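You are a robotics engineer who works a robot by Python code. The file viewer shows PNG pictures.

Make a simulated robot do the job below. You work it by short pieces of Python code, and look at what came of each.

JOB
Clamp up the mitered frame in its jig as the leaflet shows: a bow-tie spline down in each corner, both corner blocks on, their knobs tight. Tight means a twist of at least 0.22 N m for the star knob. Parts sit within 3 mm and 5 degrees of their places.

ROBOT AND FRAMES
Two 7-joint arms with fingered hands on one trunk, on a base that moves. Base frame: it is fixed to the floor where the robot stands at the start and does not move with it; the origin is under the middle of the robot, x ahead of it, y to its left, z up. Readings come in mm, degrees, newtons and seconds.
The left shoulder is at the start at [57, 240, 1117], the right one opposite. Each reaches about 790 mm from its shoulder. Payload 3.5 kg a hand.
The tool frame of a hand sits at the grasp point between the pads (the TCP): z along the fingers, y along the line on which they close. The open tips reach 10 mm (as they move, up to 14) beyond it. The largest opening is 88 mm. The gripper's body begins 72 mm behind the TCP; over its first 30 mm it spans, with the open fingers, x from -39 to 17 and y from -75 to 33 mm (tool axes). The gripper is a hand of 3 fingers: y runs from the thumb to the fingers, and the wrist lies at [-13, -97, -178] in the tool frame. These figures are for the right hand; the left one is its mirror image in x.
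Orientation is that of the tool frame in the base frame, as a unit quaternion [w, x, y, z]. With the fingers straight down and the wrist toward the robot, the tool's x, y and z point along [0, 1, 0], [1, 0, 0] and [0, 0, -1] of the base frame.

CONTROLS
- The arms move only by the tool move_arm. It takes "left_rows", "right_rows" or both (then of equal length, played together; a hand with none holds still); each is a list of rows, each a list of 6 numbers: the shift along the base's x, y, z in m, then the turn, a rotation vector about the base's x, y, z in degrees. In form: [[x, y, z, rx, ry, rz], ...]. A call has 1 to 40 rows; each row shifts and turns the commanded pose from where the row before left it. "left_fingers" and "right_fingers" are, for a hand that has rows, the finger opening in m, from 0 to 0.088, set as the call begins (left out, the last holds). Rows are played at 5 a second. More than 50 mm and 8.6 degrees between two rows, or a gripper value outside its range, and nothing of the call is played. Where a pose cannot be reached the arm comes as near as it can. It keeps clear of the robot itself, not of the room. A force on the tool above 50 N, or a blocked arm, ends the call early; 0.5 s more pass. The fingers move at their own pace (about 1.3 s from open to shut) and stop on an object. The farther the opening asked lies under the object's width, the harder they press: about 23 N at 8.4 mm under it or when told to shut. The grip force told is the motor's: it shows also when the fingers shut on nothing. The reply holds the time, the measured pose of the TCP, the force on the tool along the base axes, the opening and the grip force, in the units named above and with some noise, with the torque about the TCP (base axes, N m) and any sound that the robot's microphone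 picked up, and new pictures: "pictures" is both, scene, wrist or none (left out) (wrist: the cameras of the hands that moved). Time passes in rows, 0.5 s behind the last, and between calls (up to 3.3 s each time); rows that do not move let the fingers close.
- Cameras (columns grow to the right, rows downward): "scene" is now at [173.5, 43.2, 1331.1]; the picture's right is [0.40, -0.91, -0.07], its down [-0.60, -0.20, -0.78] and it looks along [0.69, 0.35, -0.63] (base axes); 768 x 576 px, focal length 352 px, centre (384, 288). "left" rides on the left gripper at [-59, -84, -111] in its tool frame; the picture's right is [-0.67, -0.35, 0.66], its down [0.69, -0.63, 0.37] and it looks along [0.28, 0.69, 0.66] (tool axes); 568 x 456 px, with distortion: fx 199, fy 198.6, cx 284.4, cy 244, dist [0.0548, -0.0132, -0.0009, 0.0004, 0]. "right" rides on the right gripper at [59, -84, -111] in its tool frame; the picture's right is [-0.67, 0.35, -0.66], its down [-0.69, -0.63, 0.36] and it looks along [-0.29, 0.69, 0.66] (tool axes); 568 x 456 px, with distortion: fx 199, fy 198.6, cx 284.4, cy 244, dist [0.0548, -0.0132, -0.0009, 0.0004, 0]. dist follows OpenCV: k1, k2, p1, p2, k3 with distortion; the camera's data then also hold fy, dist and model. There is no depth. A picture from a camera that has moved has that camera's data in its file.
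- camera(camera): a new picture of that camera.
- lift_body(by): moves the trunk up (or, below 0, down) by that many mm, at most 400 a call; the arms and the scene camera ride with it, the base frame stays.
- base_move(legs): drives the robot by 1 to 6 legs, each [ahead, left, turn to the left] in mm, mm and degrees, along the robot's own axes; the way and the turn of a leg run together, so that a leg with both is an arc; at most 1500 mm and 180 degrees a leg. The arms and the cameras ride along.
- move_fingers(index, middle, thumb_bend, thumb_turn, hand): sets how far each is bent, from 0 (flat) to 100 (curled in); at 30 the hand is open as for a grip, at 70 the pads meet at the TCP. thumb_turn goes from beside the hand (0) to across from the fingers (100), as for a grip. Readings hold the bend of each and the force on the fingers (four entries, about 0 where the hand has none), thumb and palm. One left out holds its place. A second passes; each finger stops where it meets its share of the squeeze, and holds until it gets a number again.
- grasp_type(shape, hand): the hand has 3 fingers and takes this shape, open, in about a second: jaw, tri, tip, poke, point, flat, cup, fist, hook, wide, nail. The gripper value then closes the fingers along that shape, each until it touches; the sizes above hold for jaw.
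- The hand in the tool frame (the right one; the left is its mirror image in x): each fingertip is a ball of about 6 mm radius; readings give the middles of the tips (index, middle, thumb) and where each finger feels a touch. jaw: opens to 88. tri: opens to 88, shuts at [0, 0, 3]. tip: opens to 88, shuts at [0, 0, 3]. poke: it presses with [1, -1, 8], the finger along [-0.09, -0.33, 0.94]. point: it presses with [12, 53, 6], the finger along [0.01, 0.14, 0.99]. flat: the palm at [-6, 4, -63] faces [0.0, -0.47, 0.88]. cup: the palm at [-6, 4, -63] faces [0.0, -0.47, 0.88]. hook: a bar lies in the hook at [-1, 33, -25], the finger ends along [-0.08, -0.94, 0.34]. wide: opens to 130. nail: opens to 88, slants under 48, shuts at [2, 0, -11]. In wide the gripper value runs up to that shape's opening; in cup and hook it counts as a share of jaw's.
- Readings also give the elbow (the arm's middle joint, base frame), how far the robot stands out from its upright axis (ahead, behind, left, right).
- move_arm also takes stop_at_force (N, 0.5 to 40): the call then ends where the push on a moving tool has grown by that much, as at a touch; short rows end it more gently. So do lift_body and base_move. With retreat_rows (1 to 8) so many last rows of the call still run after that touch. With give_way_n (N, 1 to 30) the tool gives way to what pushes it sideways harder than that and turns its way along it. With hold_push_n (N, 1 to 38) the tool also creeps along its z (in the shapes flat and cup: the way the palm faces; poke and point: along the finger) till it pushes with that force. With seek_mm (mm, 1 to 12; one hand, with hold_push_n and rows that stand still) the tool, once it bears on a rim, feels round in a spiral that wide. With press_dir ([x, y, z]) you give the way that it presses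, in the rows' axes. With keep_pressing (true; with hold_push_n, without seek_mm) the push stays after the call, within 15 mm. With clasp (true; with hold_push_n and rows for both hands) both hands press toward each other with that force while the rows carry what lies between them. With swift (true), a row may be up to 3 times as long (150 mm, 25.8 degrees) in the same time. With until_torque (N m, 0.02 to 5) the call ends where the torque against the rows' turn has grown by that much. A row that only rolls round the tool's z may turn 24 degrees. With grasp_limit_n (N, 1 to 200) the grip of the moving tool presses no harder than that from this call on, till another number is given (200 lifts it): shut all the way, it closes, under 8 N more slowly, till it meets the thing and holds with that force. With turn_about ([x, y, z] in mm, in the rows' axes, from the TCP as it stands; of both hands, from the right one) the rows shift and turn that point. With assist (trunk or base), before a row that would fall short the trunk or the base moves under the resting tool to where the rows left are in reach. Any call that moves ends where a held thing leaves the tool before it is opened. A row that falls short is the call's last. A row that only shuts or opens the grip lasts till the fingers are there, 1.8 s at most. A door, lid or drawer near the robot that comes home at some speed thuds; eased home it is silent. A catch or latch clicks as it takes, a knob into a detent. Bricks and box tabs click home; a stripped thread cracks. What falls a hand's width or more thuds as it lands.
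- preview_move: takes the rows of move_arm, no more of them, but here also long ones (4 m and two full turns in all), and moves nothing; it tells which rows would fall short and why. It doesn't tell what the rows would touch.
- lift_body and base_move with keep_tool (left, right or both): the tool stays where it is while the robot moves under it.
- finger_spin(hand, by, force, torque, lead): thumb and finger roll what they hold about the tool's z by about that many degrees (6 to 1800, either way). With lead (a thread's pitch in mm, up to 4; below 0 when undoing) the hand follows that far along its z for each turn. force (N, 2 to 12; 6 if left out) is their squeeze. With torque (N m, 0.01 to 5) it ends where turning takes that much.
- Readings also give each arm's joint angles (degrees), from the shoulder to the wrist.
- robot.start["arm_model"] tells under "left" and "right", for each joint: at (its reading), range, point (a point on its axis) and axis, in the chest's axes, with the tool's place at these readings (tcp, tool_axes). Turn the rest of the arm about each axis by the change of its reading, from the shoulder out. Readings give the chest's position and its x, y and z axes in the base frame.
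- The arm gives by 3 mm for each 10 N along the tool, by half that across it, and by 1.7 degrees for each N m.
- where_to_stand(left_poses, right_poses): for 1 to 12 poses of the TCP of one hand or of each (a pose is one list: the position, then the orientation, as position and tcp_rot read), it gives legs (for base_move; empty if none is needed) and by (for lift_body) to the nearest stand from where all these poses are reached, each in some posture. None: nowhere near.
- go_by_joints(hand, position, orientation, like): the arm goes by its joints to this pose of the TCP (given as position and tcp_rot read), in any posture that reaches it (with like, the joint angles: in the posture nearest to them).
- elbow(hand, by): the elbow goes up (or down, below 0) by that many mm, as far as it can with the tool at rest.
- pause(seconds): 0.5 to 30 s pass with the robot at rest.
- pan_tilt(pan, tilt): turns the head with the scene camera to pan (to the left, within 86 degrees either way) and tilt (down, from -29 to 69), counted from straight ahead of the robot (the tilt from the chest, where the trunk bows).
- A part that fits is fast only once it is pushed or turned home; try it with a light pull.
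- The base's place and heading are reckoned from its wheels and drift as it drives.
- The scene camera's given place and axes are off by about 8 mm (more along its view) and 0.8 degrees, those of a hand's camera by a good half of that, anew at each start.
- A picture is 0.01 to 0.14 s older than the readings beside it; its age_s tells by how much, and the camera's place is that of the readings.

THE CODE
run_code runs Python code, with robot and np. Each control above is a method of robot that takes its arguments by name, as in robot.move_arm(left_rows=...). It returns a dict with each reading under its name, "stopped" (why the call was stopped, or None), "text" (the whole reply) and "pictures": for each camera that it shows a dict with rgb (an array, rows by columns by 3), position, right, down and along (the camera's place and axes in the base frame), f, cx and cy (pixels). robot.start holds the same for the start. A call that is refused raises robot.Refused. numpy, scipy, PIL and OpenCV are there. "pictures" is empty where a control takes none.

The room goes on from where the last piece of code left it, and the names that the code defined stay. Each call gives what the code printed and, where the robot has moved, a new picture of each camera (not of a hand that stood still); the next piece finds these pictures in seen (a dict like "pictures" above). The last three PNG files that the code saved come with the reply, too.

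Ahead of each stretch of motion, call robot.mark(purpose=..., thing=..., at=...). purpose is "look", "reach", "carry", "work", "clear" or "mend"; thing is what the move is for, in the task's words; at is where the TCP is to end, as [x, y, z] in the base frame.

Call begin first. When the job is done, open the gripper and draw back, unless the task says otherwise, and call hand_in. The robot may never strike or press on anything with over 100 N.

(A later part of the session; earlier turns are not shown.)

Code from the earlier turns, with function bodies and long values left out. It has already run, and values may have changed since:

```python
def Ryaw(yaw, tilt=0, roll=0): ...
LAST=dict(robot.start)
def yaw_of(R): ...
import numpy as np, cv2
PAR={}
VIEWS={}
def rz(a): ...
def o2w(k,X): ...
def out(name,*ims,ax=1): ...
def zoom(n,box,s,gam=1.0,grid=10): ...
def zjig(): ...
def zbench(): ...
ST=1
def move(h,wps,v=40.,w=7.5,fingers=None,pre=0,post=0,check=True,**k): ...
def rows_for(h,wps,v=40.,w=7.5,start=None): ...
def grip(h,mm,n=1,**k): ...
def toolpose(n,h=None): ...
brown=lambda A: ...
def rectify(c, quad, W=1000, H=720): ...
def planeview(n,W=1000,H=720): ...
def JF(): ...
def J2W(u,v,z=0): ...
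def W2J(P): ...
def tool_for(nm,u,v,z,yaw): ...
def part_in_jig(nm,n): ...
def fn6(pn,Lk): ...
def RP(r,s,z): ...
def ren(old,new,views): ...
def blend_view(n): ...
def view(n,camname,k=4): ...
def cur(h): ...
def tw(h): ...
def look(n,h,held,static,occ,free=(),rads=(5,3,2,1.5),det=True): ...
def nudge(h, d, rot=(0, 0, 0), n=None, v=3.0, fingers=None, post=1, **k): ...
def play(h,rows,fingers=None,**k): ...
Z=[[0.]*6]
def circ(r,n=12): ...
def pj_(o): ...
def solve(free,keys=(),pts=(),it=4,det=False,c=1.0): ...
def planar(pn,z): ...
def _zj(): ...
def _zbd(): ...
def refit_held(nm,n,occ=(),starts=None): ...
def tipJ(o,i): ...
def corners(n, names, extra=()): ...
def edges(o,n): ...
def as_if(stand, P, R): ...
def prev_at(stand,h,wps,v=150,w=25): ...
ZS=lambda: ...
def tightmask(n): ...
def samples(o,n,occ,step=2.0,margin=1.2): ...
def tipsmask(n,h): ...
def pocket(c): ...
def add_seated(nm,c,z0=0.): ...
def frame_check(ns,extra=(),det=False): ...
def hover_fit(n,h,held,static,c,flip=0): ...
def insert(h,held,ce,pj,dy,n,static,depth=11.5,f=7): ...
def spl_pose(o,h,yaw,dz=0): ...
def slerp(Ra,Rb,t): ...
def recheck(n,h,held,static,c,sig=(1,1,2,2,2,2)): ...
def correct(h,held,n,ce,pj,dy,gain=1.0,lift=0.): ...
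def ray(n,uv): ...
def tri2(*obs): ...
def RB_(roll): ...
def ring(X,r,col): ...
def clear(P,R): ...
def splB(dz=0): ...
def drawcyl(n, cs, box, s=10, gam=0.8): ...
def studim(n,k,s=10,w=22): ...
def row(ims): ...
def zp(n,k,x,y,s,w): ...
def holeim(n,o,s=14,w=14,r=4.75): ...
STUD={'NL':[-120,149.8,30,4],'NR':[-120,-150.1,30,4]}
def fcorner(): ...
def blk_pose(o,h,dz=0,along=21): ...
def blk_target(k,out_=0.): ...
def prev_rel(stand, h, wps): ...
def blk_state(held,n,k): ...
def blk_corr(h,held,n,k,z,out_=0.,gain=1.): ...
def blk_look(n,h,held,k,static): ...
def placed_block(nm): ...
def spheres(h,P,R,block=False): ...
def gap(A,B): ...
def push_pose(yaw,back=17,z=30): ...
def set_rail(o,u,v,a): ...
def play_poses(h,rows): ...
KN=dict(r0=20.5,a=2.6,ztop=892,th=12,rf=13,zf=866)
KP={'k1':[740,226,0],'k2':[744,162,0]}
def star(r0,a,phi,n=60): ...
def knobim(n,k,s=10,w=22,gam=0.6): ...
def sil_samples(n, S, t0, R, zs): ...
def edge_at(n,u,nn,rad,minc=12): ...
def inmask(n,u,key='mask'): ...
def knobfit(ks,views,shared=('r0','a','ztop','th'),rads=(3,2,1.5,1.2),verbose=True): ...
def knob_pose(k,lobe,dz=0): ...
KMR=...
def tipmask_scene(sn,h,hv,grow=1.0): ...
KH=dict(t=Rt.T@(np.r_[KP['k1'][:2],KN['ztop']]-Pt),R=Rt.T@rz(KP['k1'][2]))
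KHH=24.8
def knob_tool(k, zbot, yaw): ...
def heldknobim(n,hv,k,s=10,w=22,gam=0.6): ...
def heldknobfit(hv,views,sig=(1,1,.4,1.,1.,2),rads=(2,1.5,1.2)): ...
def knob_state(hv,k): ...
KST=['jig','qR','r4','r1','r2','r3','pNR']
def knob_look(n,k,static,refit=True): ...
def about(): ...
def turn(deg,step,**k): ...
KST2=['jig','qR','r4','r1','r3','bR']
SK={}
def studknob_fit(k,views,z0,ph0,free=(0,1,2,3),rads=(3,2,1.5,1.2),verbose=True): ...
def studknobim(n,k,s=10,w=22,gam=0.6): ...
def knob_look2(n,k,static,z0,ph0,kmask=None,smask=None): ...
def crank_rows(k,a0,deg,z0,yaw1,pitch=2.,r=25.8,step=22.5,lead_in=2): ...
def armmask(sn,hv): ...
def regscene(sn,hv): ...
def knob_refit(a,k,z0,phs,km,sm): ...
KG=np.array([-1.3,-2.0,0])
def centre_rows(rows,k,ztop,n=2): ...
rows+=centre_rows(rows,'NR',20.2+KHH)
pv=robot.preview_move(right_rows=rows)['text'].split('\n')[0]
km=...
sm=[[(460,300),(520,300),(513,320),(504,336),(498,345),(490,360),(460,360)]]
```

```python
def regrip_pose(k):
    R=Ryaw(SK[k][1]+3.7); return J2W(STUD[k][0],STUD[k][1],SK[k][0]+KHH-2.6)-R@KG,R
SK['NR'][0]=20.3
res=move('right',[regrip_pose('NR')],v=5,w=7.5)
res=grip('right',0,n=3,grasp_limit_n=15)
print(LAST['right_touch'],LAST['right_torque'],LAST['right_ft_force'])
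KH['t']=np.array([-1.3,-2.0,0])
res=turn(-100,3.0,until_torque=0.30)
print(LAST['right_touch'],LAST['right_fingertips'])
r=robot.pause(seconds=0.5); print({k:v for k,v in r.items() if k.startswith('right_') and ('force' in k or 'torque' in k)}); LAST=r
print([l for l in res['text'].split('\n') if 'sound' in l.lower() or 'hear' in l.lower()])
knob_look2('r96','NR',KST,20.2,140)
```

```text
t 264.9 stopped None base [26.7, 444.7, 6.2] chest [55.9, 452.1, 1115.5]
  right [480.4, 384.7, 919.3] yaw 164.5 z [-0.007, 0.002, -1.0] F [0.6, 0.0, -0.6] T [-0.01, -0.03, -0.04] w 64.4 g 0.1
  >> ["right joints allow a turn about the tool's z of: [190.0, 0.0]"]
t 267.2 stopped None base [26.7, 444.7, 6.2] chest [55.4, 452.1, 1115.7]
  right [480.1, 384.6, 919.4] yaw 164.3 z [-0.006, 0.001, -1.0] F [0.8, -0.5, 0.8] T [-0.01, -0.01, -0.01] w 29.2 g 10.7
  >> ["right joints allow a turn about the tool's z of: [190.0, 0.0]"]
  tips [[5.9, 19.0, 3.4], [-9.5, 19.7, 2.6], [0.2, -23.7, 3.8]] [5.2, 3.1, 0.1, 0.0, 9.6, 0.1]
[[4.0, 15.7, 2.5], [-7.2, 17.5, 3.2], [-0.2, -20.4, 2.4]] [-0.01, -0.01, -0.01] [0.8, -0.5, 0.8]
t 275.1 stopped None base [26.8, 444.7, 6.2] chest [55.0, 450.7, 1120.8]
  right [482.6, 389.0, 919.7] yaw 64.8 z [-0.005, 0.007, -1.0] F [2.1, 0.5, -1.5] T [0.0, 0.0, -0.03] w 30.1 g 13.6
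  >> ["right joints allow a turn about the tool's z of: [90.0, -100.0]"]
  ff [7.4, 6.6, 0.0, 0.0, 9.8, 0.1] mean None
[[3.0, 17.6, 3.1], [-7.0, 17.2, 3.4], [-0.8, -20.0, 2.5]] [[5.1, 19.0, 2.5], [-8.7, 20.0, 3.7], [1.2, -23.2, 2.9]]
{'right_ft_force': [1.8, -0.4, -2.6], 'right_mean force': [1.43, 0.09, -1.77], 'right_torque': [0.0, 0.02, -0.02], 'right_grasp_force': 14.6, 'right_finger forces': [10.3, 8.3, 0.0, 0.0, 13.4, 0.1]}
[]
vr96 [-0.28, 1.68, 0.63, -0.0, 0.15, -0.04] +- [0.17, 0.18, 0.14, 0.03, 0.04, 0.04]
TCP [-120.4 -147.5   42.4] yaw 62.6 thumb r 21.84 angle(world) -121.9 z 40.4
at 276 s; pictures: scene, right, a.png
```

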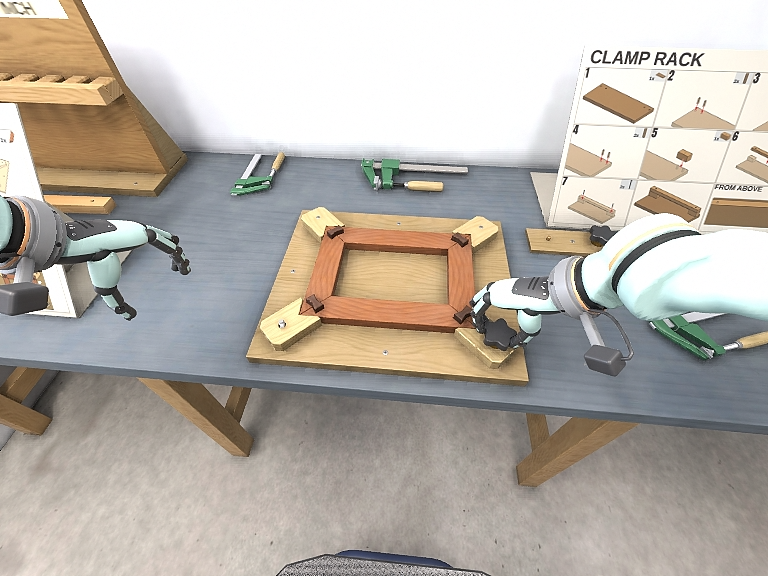

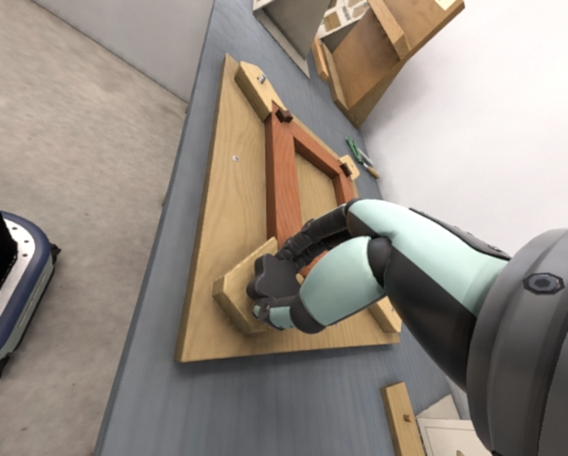

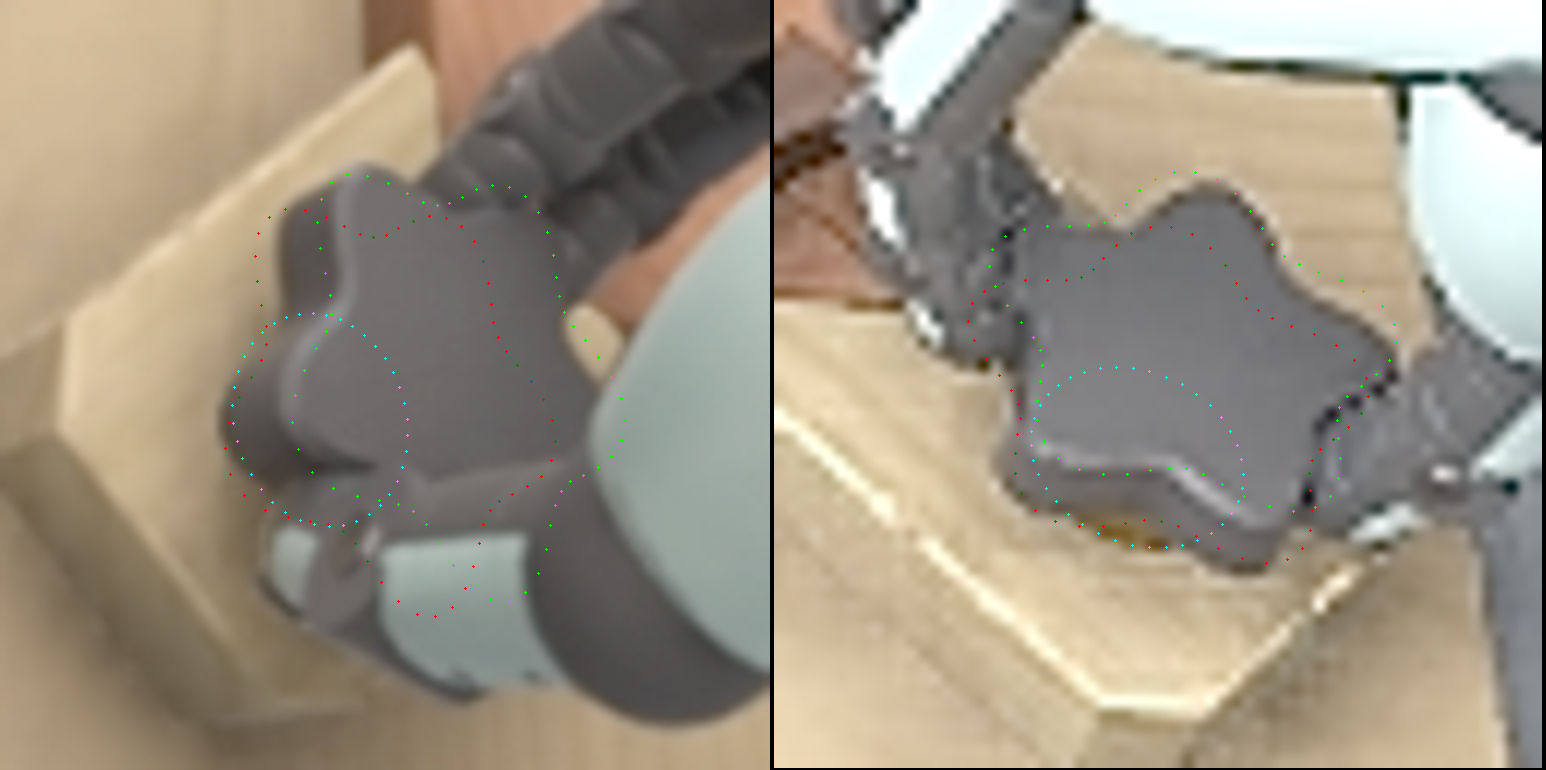

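```python
KH['t']=np.array([-1.0,-2.0,0])
res=turn(-120,4.0,until_torque=0.29)
print(LAST['right_touch'],LAST['right_fingertips'],LAST['right_joint angles'])
print([l for l in res['text'].split('\n') if 'sound' in l.lower() or 'hear' in l.lower()])
knob_look2('r97','NR',KST2,20.0,yaw_of(tw('right')[1])-3.7)
```

```text
t 282.1 stopped None base [26.7, 444.6, 6.2] chest [54.5, 452.3, 1118.9]
  right [484.9, 385.2, 919.8] yaw -55.4 z [0.004, -0.005, -1.0] F [4.0, -2.0, 0.8] T [-0.02, 0.03, 0.02] w 30.3 g 15.0
  >> ["right joints allow a turn about the tool's z of: [30.0, -360.0]"]
  ff [12.0, 7.9, 0.0, 0.0, 13.1, 0.1] mean None
[[3.0, 18.0, 2.8], [-7.2, 18.1, 3.2], [0.2, -19.1, 1.5]] [[4.6, 20.0, 3.0], [-9.3, 21.0, 3.3], [0.0, -23.6, 1.3]] [145.3, 23.5, -135.9, 114.6, 125.4, -70.0, 173.2]
[]
vr97 [-1.38, -1.0, -0.41, 0.04, 0.0, -0.21] +- [0.11, 0.09, 0.11, 0.03, 0.05, 0.02]
TCP [-117.5 -149.1   42.9] yaw -57.5 thumb r 23.44 angle(world) 115.9 z 41.5
at 282 s; pictures: scene, right, a.png
```

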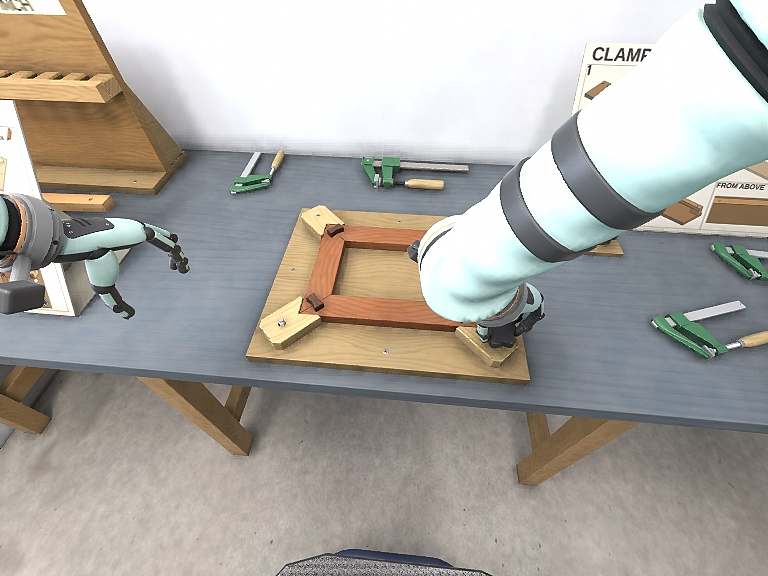

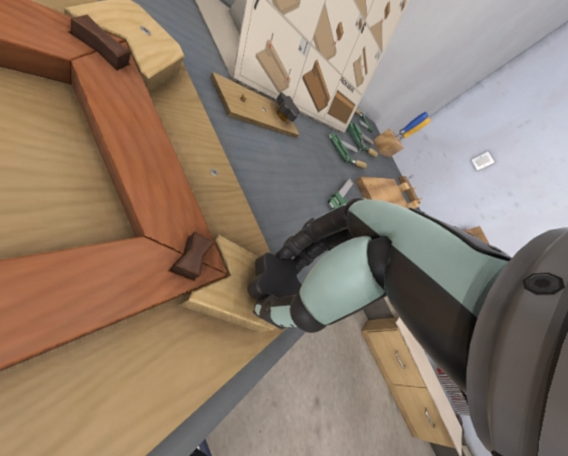

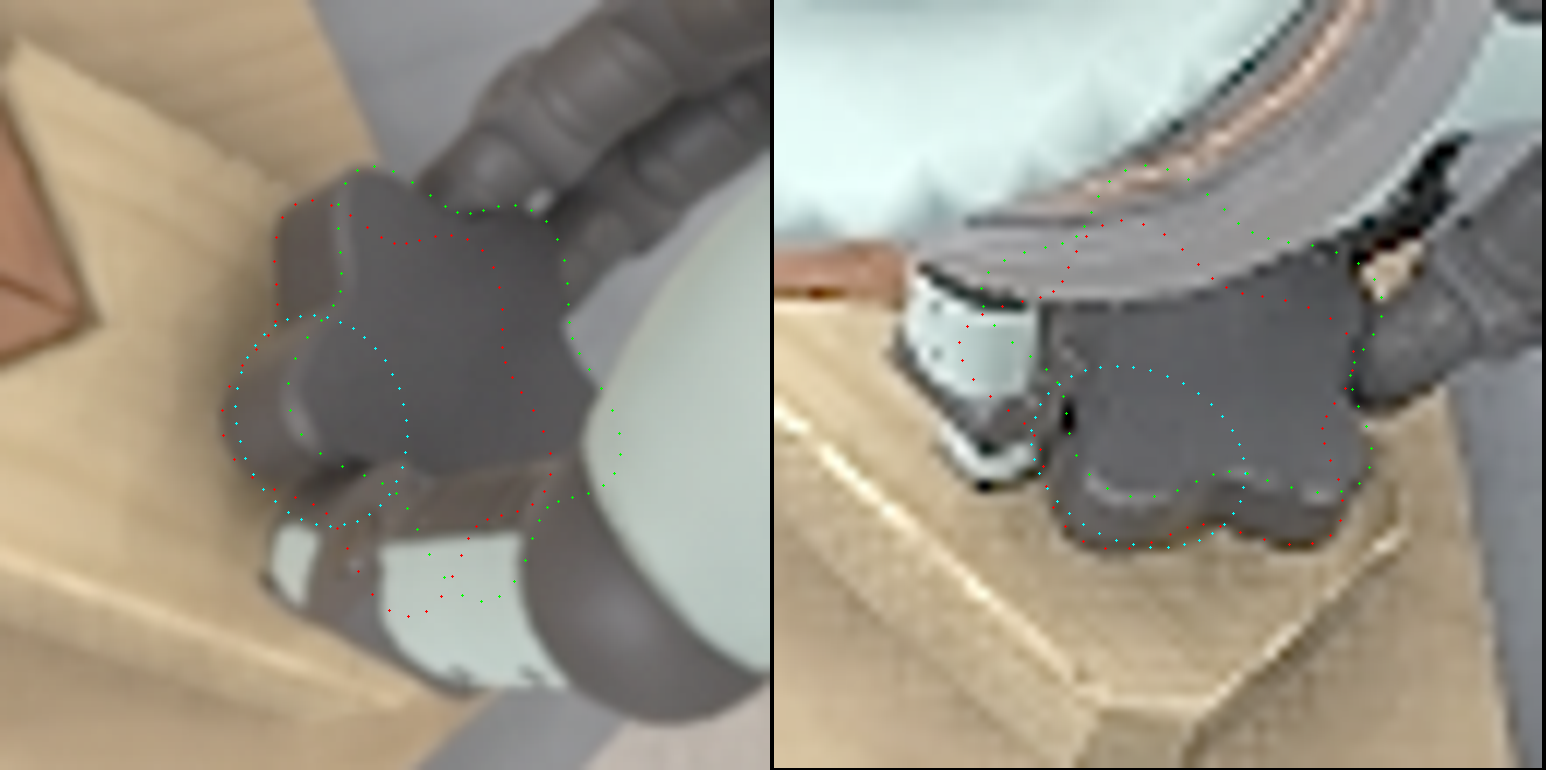

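```python
out('a.png',zoom('r88',[200,205,345,456],5,gam=0.7),zoom('r87',[190,215,330,456],5,gam=0.7))
out('b.png',zoom('r97',[205,65,310,145],12,gam=0.6))
out('c.png',zoom('s96',[520,215,630,262],12,gam=0.6))
```

```text
at 282 s; pictures: a.png, b.png, c.png
```

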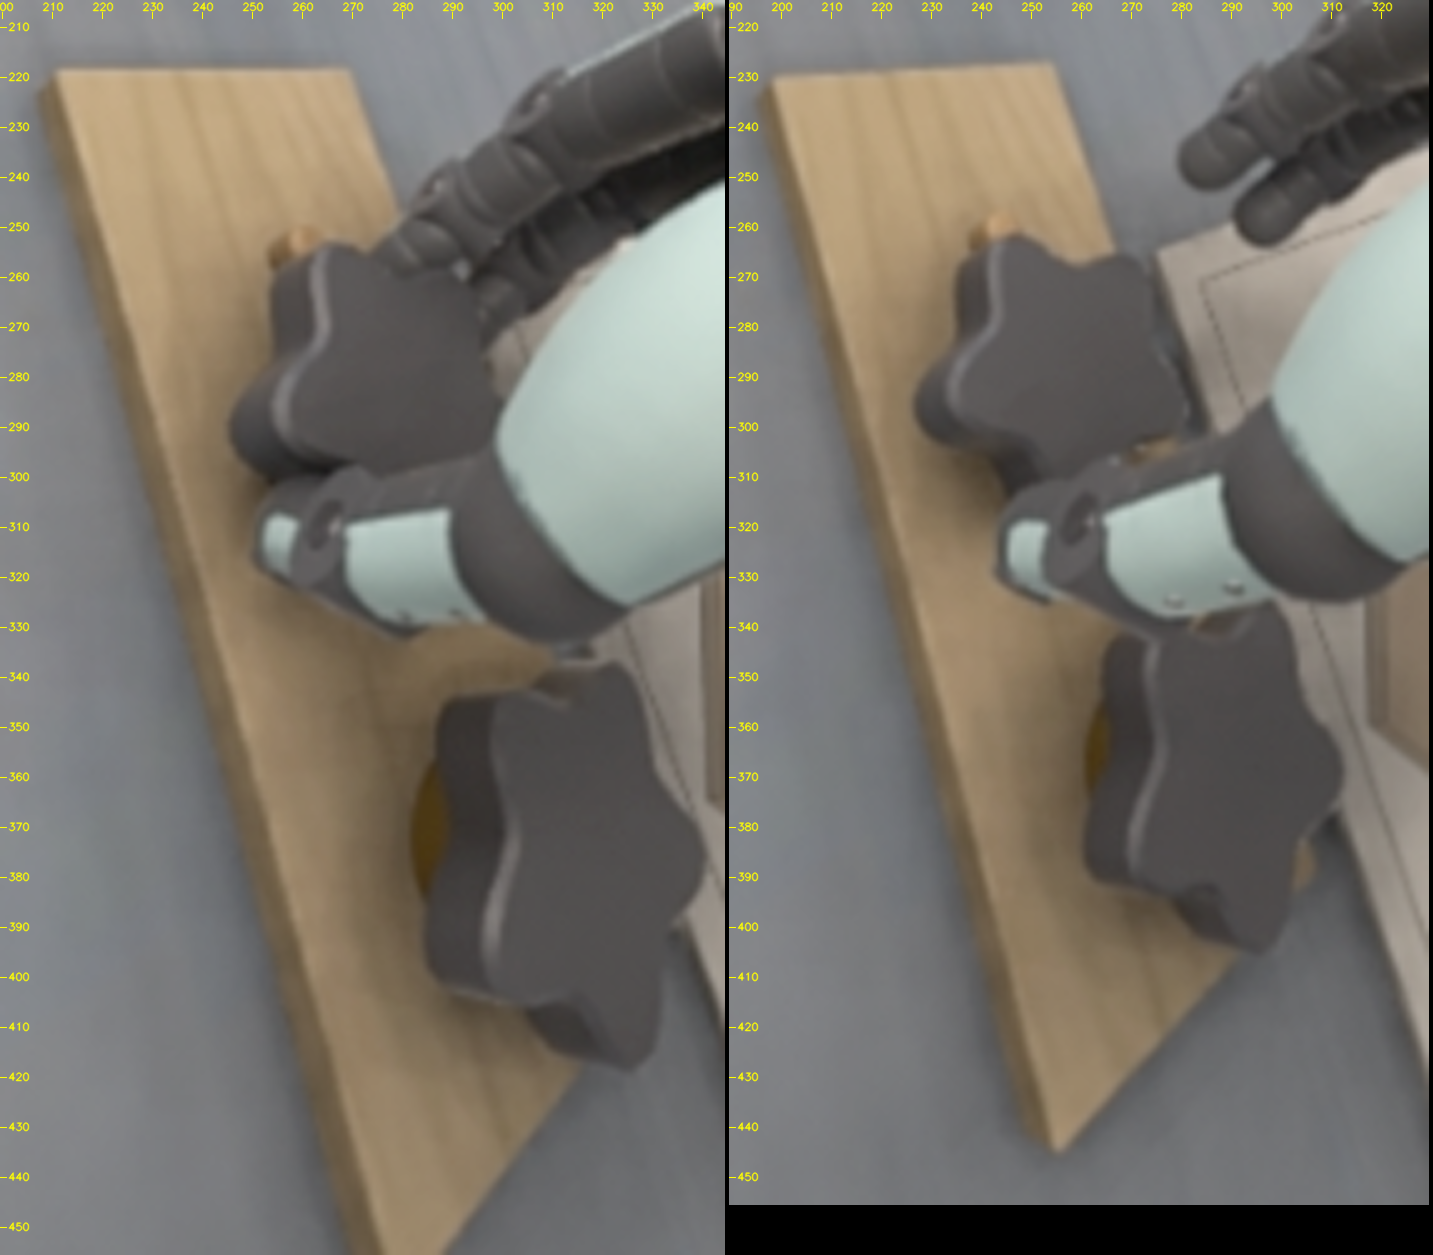

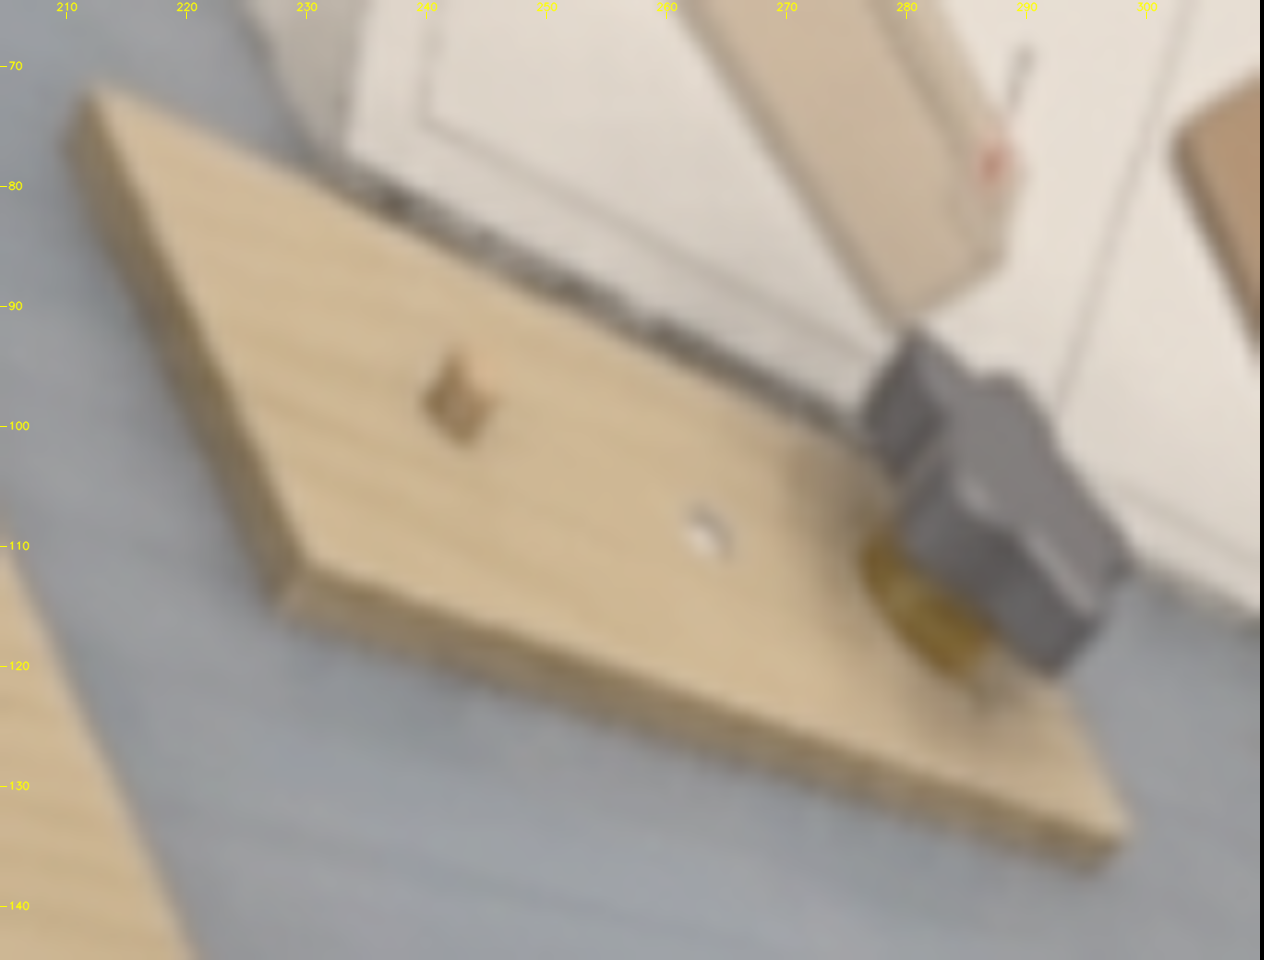

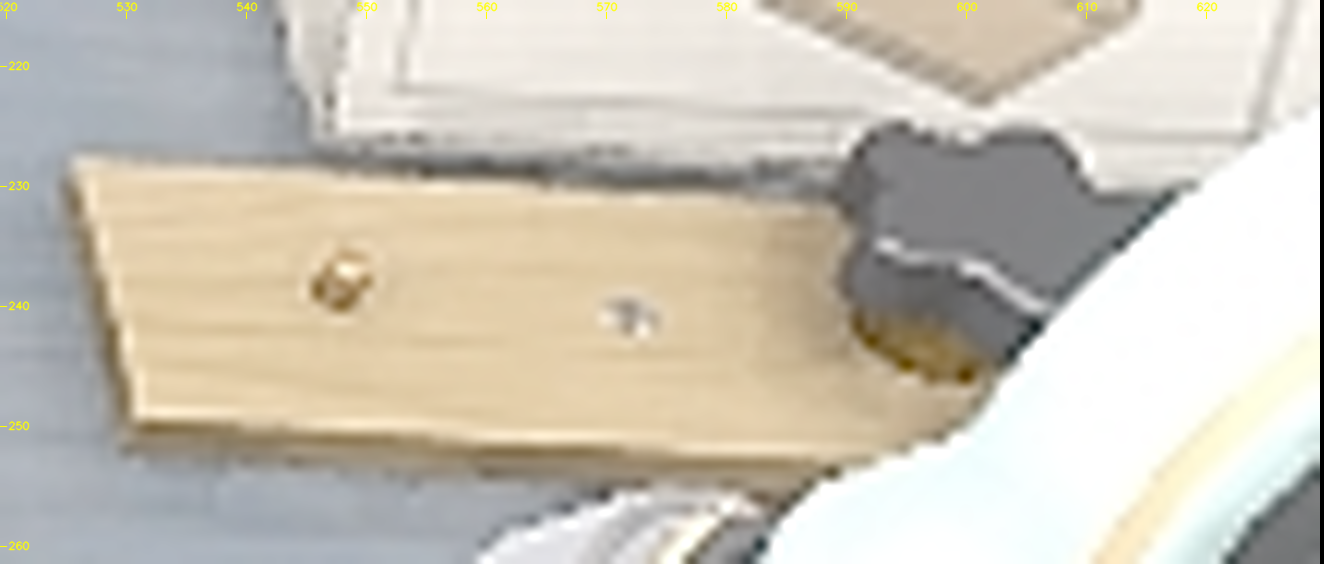

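```python
regscene('s96','r96')
for obs in ([('r88',(211,218.5)),('r87',(198.7,230)),('r97',(230,111.7)),('s96',(530.8,249.5))],[('r88',(269.3,218.2)),('r87',(254.5,227.2)),('r97',(212.3,71.8)),('s96',(526,227.8))],[('r87',(255.5,445)),('r97',(298.5,134))],[('r97',(263.3,108.8)),('s96',(572,241))]):
    print(tri2(*obs), tri2(*[(n,(u-.5,v-.5)) for n,(u,v) in obs]))
VIEWS['r88']['kmask']=[]; knobfit(['k2'],{'k2':['r88','r97','s81','r85','l82','r61']},shared=('ztop',),rads=(1.5,1.2))
VIEWS['r97']['kmask']=KMR; VIEWS['s97']['kmask']=[[(470,300),(540,300),(540,335),(514,335),(512,327),(490,327),(490,346),(470,346)]]
regscene('s97','r97')
for vs in (['r97'],['s97'],['r97','s97']): studknob_fit('NR',vs,19.8,-61,rads=(1.5,1.2))
print(zjig(),zbench())
```

```text
vs96 [0.22, -0.54, 0.44, 0.03, 0.03, -0.06] +- [0.3, 0.25, 0.17, 0.03, 0.03, 0.02]
(array([704.8, 286.6, 866. ]), [0.1, 0.3, 0.3, 0.3]) (array([704.9, 287.3, 866.2]), [0.4, 0.2, 0.2, 0.7])
(array([763.4, 290.2, 867.3]), [0.3, 0.4, 0.6, 0.3]) (array([763.4, 291. , 867.3]), [0.3, 0.1, 0.5, 0.8])
(array([716.8, 125.7, 865.5]), [0.9, 0.9]) (array([717.2, 126.3, 865.3]), [1.5, 1.5])
(array([740.9, 207.8, 865.7]), [0.2, 0.2]) (array([741.8, 208.6, 865.8]), [0.1, 0.1])
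   k2 r88 38 0.36 0.2
   k2 r97 51 0.27 0.14
   k2 s81 59 0.41 0.28
   k2 r85 54 0.3 0.15
   k2 l82 55 0.28 0.21
   k2 r61 50 0.27 0.21
{'k2': [743.74, 163.03, 44.36]} {'r0': 20.0, 'a': 3.09, 'ztop': 890.96, 'th': 11.13, 'rf': 12.0, 'zf': 866.3}
vs97 [0.25, -0.5, 0.37, 0.03, 0.02, -0.04] +- [0.32, 0.26, 0.19, 0.03, 0.03, 0.03]
   r97 23 0.22
NR foot z, lobe angle, dx, dy [ 19.5 -61.3   0.1  -0. ]
   s97 22 0.25
NR foot z, lobe angle, dx, dy [ 19.9 -59.2  -0.   -0.1]
   r97 23 0.24
   s97 22 0.3
NR foot z, lobe angle, dx, dy [ 19.4 -60.6   0.2  -0.2]
875.9636689311371 857.7040305680441
at 282 s; pictures: none, as the robot has not moved
```

```python
p,R=tw('right'); ab=rz(-PAR['st%d'%ST][2])@(J2W(STUD['NR'][0],STUD['NR'][1],43)-p); print(ab,about())
rows=Z*2+[[0.,0.,0.,0.,0.,18.]]*12
print(robot.preview_move(right_rows=rows)['text'].split('\n')[0])
res=play('right',rows,fingers=62,turn_about=about())
knob_look2('r98','NR',KST,19.5,SK['NR'][1]+216)
VIEWS['r98']['kmask']=km; studknob_fit('NR',['r98'],19.5,SK['NR'][1],rads=(2,1.5,1.2)); print(W2J(regrip_pose('NR')[0]),yaw_of(regrip_pose('NR')[1]))
```

```text
[-2.4 -1.3  0.1] [-1.9605598805716706, 1.075239604026872, -0.008046653026211163]
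every row is in reach
t 287.5 stopped None base [26.7, 444.7, 6.2] chest [54.1, 452.1, 1118.8]
  right [479.9, 386.3, 920.6] yaw 160.6 z [-0.003, 0.0, -1.0] F [0.2, -0.7, -0.3] T [0.0, -0.03, -0.01] w 61.0 g 0.1
  >> ["right joints allow a turn about the tool's z of: [100.0, -360.0]"]
  ff [0.0, 0.0, 0.0, 0.1, 0.0, 0.0] mean None
vr98 [-1.36, 1.12, -0.84, -0.08, 0.03, -0.12] +- [0.13, 0.2, 0.16, 0.06, 0.04, 0.04]
TCP [-122.7 -149.7   44.5] yaw 158.5 thumb r 33.35 angle(world) -22.8 z 43.4
   r98 37 0.33
NR foot z, lobe angle, dx, dy [ 19.1 155.1   0.    0.4]
[-122.4 -150.4   41.3] 158.7724306399989
at 287 s; pictures: scene, right, a.png
```

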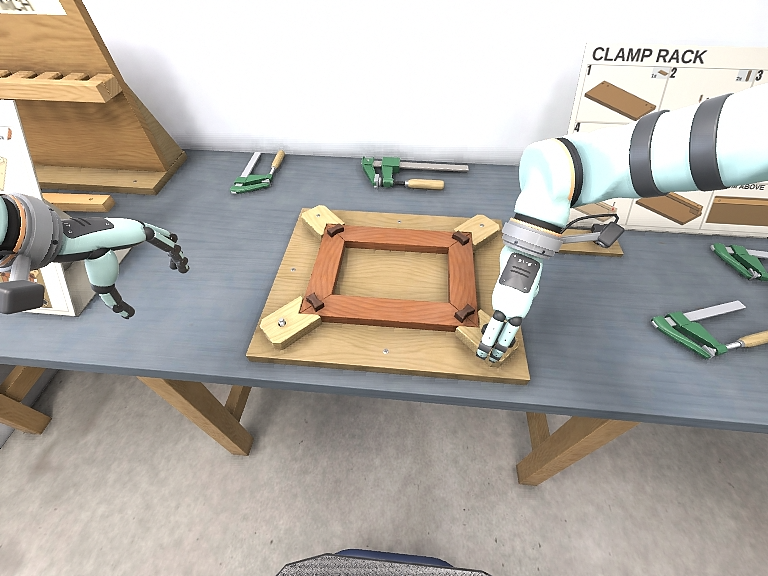

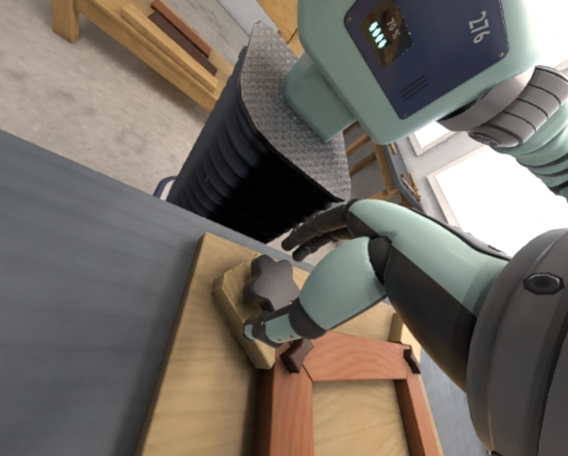

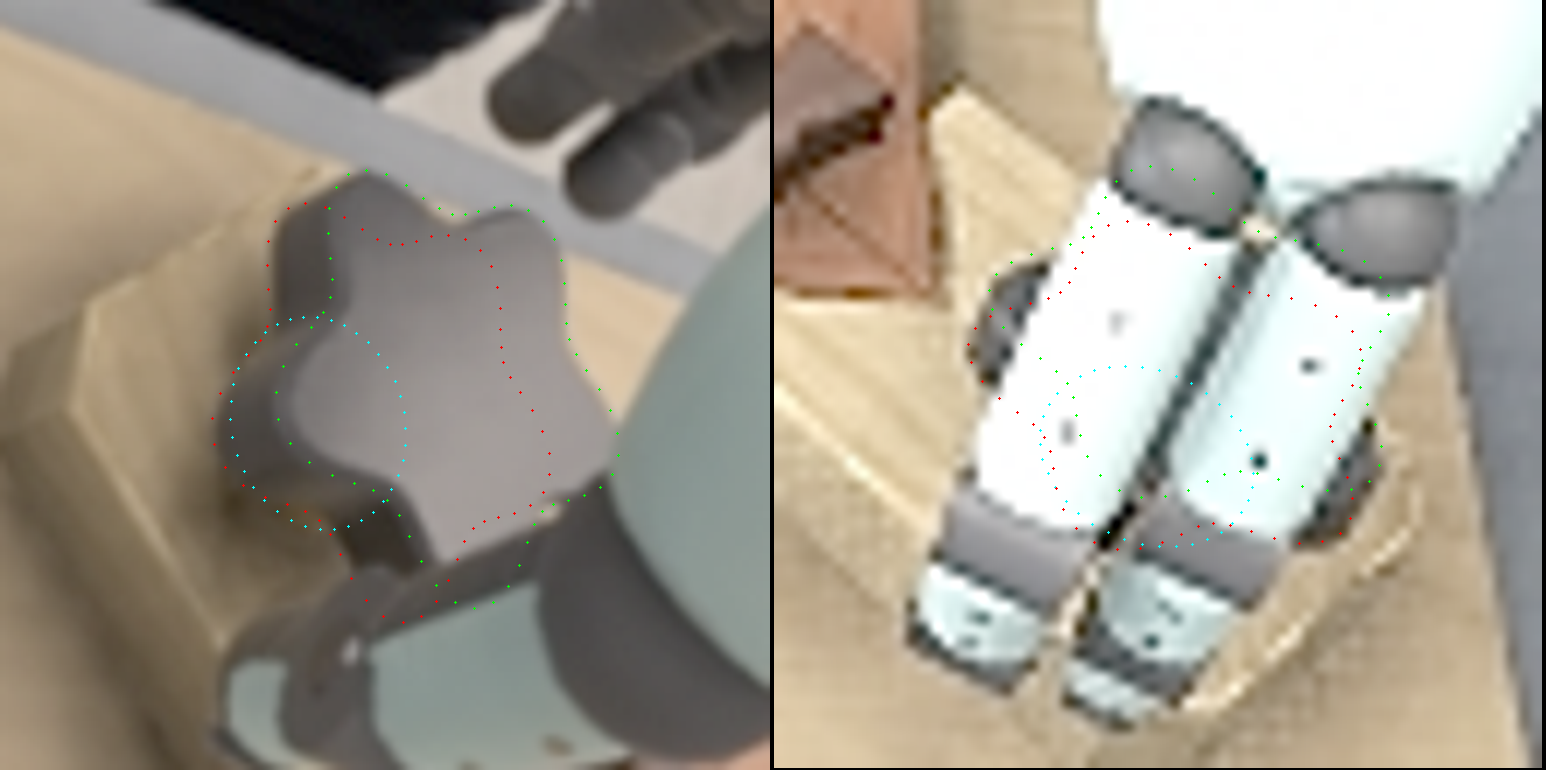

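```python
res=play('right',nudge('right',[0.2,-0.4,-2.6],n=1)+Z*3,fingers=0,grasp_limit_n=15); print(LAST['right_fingertips'],LAST['right_touch'])
res=turn(-200,5.0,until_torque=0.2)
print(LAST['right_touch'],LAST['right_fingertips'],LAST['right_joint angles'])
print(res['text'][-600:])
knob_look2('r99','NR',KST+['bR'],19.2,yaw_of(tw('right')[1])-3.7)
```

```text
t 289.5 stopped None base [26.7, 444.7, 6.2] chest [54.9, 451.7, 1118.4]
  right [479.7, 386.4, 917.9] yaw 160.6 z [-0.003, 0.0, -1.0] F [-1.4, 0.7, 1.8] T [0.04, 0.02, 0.01] w 30.4 g 13.1
  >> ["right joints allow a turn about the tool's z of: [240.0, -360.0]"]
  ff [7.0, 4.4, 0.1, 0.0, 10.3, 0.0] mean [-0.25, 0.05, 0.2]
[[6.7, 20.2, 2.6], [-10.3, 18.8, 2.8], [0.1, -23.9, 2.4]] [[3.3, 16.5, 3.3], [-6.8, 15.4, 3.8], [0.4, -19.7, 1.2]]
t 293.7 stopped stopped in row 14 (right hand): the torque grew by the amount asked; the commanded pose is now the measured one base [26.7, 444.7, 6.2] chest [55.2, 451.4, 1118.3]
  right [482.4, 386.0, 916.9] yaw 96.3 z [-0.004, -0.002, -1.0] F [-1.3, 1.2, 0.6] T [0.04, 0.0, 0.19] w 28.0 g 14.6
  >> ["right joints allow a turn about the tool's z of: [180.0, -360.0]", 'stopped in row 14 (right hand): the torque grew by the amount asked; the commanded pose is now the measured one']
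  ff [15.3, 6.8, 0.1, 0.0, 15.2, 0.1] mean None
[[2.9, 17.4, 3.0], [-6.9, 15.3, 3.2], [-0.5, -19.0, 2.2]] [[5.2, 18.8, 3.1], [-10.8, 18.0, 3.3], [0.1, -23.9, 2.4]] [129.5, 59.0, -134.9, 112.7, -17.3, 28.6, 90.3]
6.9, 15.3, 3.2], [-0.5, -19.0, 2.2]]
right_joint angles: [129.5, 59.0, -134.9, 112.7, -17.3, 28.6, 90.3]
right_elbow: [378.4, 117.8, 1286.6]
right joints allow a turn about the tool's z of: [180.0, -360.0]
trunk travel left (down, up): [-197.0, 258.0]
robot x, y, heading: [26.7, 444.7, 6.2]
stands out: [506.0, 251.0, 599.0, 440.0]
chest position: [55.2, 451.4, 1118.3]
chest axes: [[0.978, 0.1082, -0.1782], [-0.1102, 0.9939, -0.001], [0.177, 0.0207, 0.984]]
head pan, tilt: [4.1, 40.0]
stopped in row 14 (right hand): the torque grew by the amount asked; the commanded pose is now the measured one
vr99 [-0.43, 0.25, -0.09, -0.02, 0.12, -0.03] +- [0.21, 0.14, 0.16, 0.04, 0.05, 0.03]
TCP [-121.2 -148.2   41.1] yaw 94.1 thumb r 21.99 angle(world) -89.5 z 38.7
at 294 s; pictures: scene, right, a.png
```

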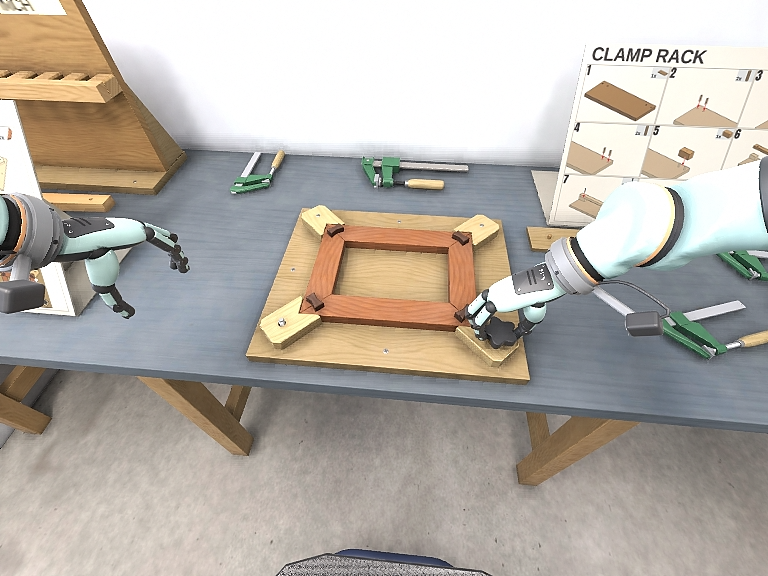

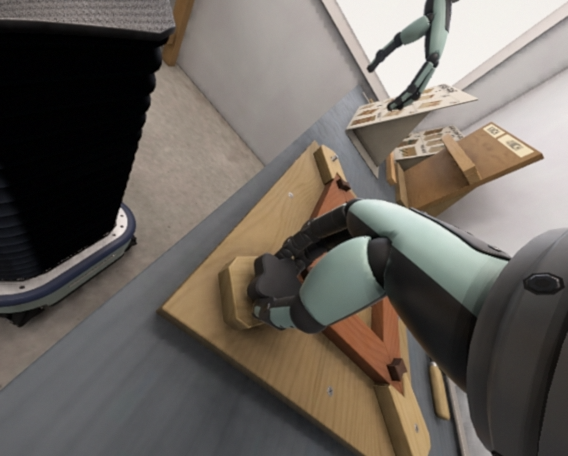

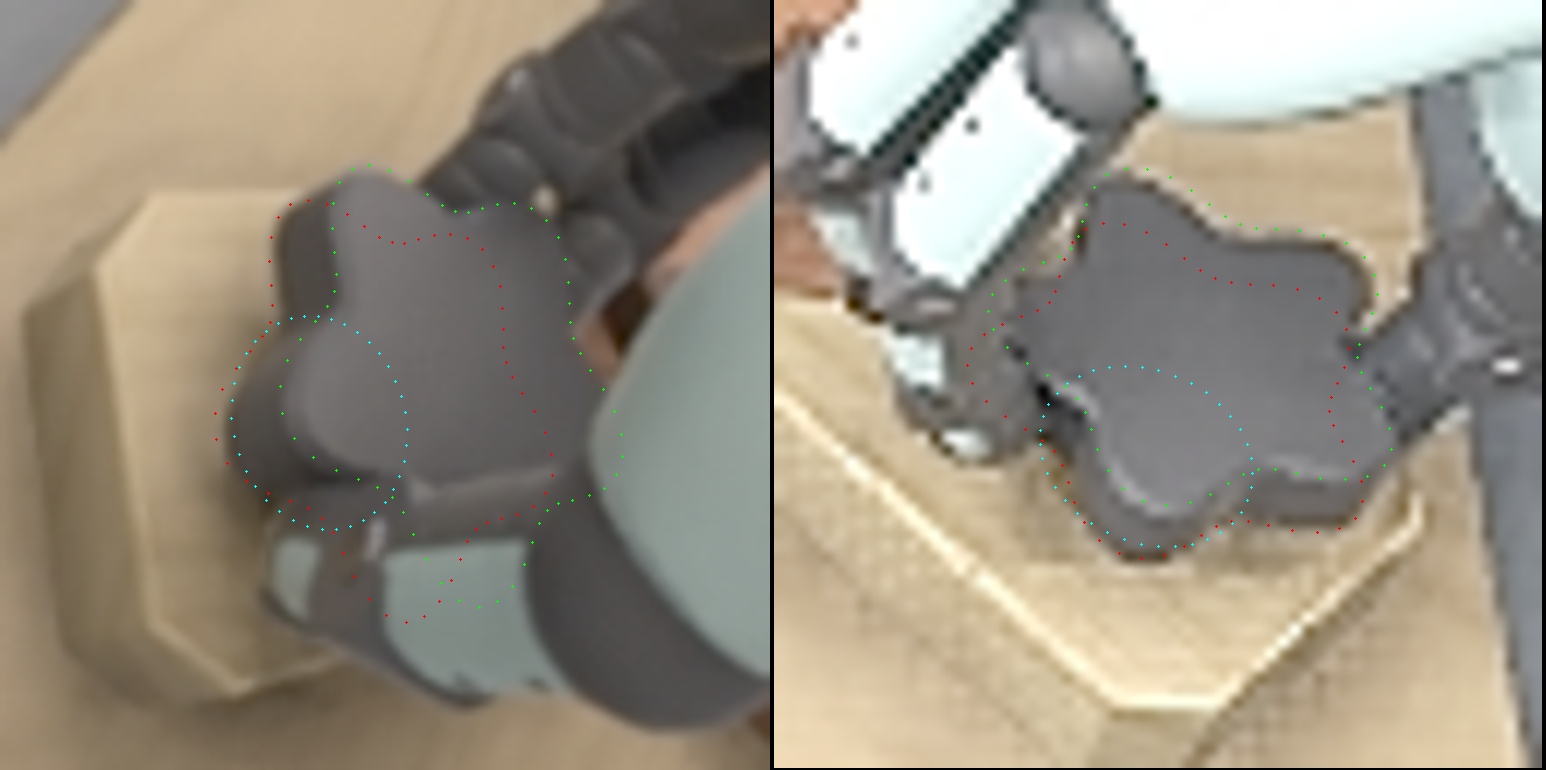

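```python
res=turn(-45,1.5,until_torque=0.15)
print(LAST['right_touch'],LAST['right_fingertips'],LAST['right_torque'])
print(res['text'][-300:])
knob_look2('r100','NR',KST+['bR'],19.2,yaw_of(tw('right')[1])-3.7)
regscene('s99','r99'); regscene('s100','r100')
for a in ('99','100'):
    VIEWS['r'+a]['kmask']=KMR; studknob_fit('NR',['r'+a,'s'+a],19.2,yaw_of(toolpose('r'+a)[1])-3,rads=(2,1.5,1.2))
```

```text
t 298.7 stopped stopped in row 15 (right hand): the torque grew by the amount asked; the commanded pose is now the measured one base [26.7, 444.7, 6.2] chest [55.2, 451.3, 1118.3]
  right [481.8, 388.6, 917.6] yaw 76.2 z [-0.005, -0.005, -1.0] F [-0.3, 0.6, 1.7] T [-0.01, 0.01, 0.34] w 27.6 g 14.7
  >> ["right joints allow a turn about the tool's z of: [160.0, -360.0]", 'stopped in row 15 (right hand): the torque grew by the amount asked; the commanded pose is now the measured one']
  ff [16.3, 5.9, 0.1, 0.1, 16.2, 0.0] mean None
[[2.4, 17.7, 3.1], [-7.1, 14.5, 3.2], [-0.4, -19.9, 2.1]] [[5.2, 18.8, 3.1], [-10.8, 18.0, 3.3], [-1.1, -24.4, 3.4]] [-0.01, 0.01, 0.34]
t: [481.0, 251.0, 599.0, 426.0]
chest position: [55.2, 451.3, 1118.3]
chest axes: [[0.978, 0.1083, -0.1782], [-0.1102, 0.9939, -0.0009], [0.177, 0.0205, 0.984]]
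head pan, tilt: [4.1, 40.0]
stopped in row 15 (right hand): the torque grew by the amount asked; the commanded pose is now the measured one
vr100 [-0.89, 1.58, -0.18, 0.03, 0.21, -0.12] +- [0.19, 0.13, 0.14, 0.03, 0.04, 0.03]
TCP [-121.  -147.5   41. ] yaw 74.0 thumb r 22.27 angle(world) -107.8 z 37.7
vs99 [0.19, -0.52, 0.47, 0.03, 0.03, -0.05] +- [0.3, 0.25, 0.17, 0.03, 0.03, 0.02]
vs100 [0.24, -0.51, 0.47, 0.03, 0.03, -0.05] +- [0.3, 0.25, 0.17, 0.03, 0.03, 0.02]
   r99 24 0.42
   s99 44 0.34
NR foot z, lobe angle, dx, dy [19.7 91.7  0.2 -0. ]
   r100 24 0.42
   s100 39 0.2
NR foot z, lobe angle, dx, dy [19.6 75.4  0.2 -0. ]
at 299 s; pictures: scene, right, a.png
```

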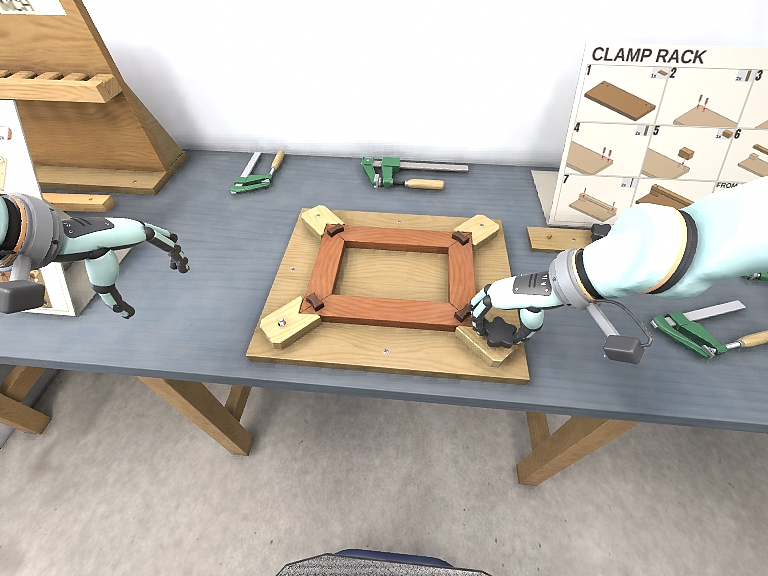

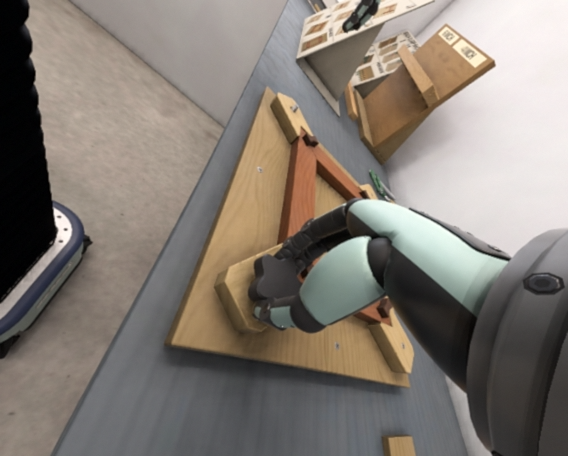

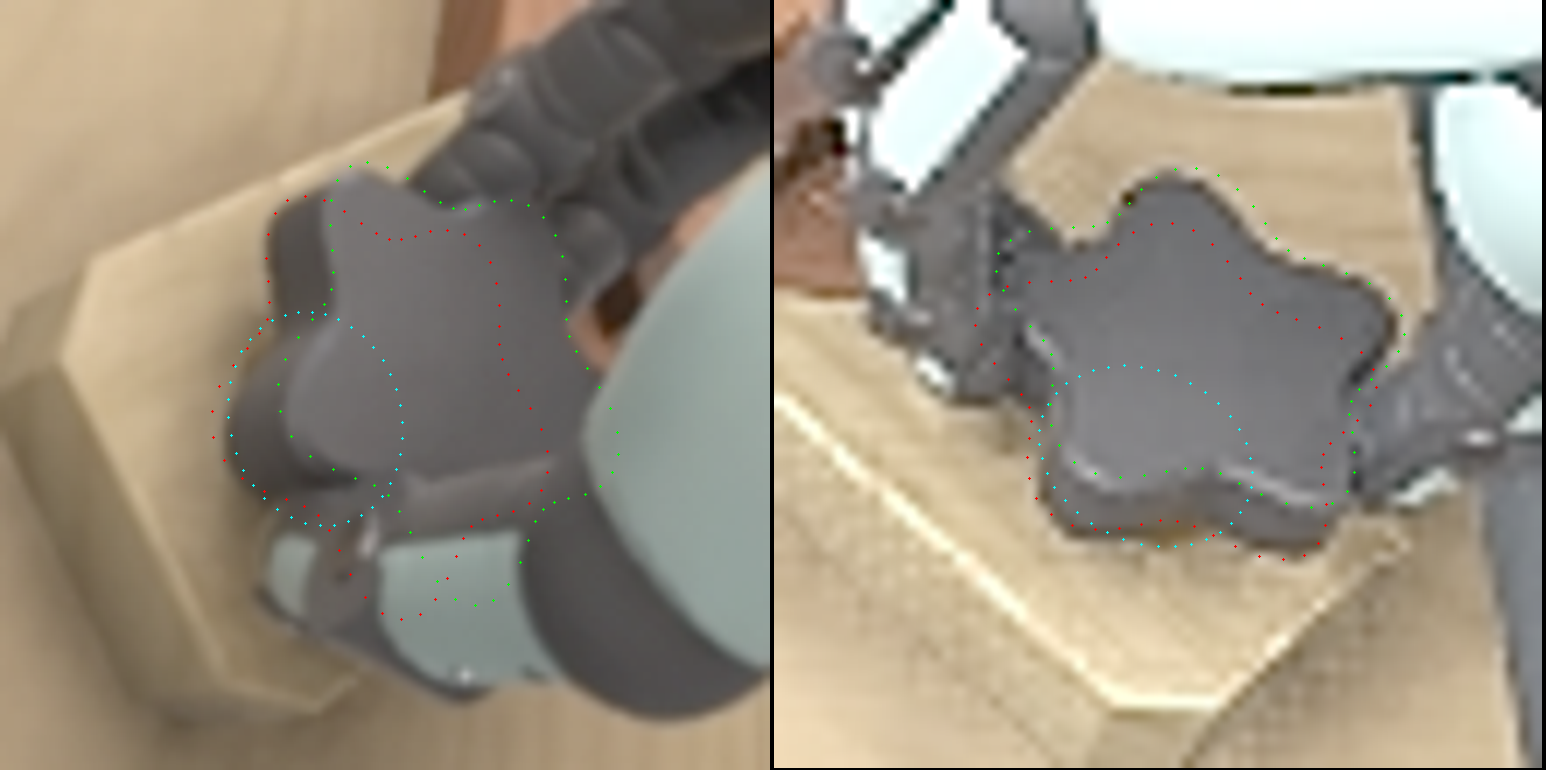

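```python
KP['k2'][2]=44.4
def knob_pose(k,lobe,dz=0):
    R=Ryaw(KP[k][2]+72*lobe+3.5); return np.r_[KP[k][:2],KN['ztop']-2.8+dz]-R@KG,R
p0,R0=tw('right'); opts={}
for l in (0,-1):
    P,R=knob_pose('k2',l); wps=[(p0+[0,0,22],R0),(np.r_[(p0*.8+P*.2)[:2],950],slerp(R0,R,0.2)),(np.r_[(p0*.1+P*.9)[:2],940],slerp(R0,R,0.95)),(P+[0,0,24],R)]
    opts[l]=wps; print(l,robot.preview_move(right_rows=rows_for('right',wps+[(P,R)],v=36,w=7.5))['text'].split('\n')[0], np.linalg.norm(P+R@[-13,-97,-178]-(o2w(ST,[26.7,444.7,0])+rz(4)@[57,-240,1117])))
```

```text
0 every row is in reach 606.0861955565488
-1 right hand would fall short: row 9, 10, 11, 12, 13, 14, 15 (row 9: joint 5, 7 at its end (1 is at the shoulder); short by 5.0 mm and 2.0 degrees; another posture of the arm reaches the last pose; with assist the robot looks for a place from which the rows are in reach) 557.1181264022872
at 299 s; pictures: scene
```

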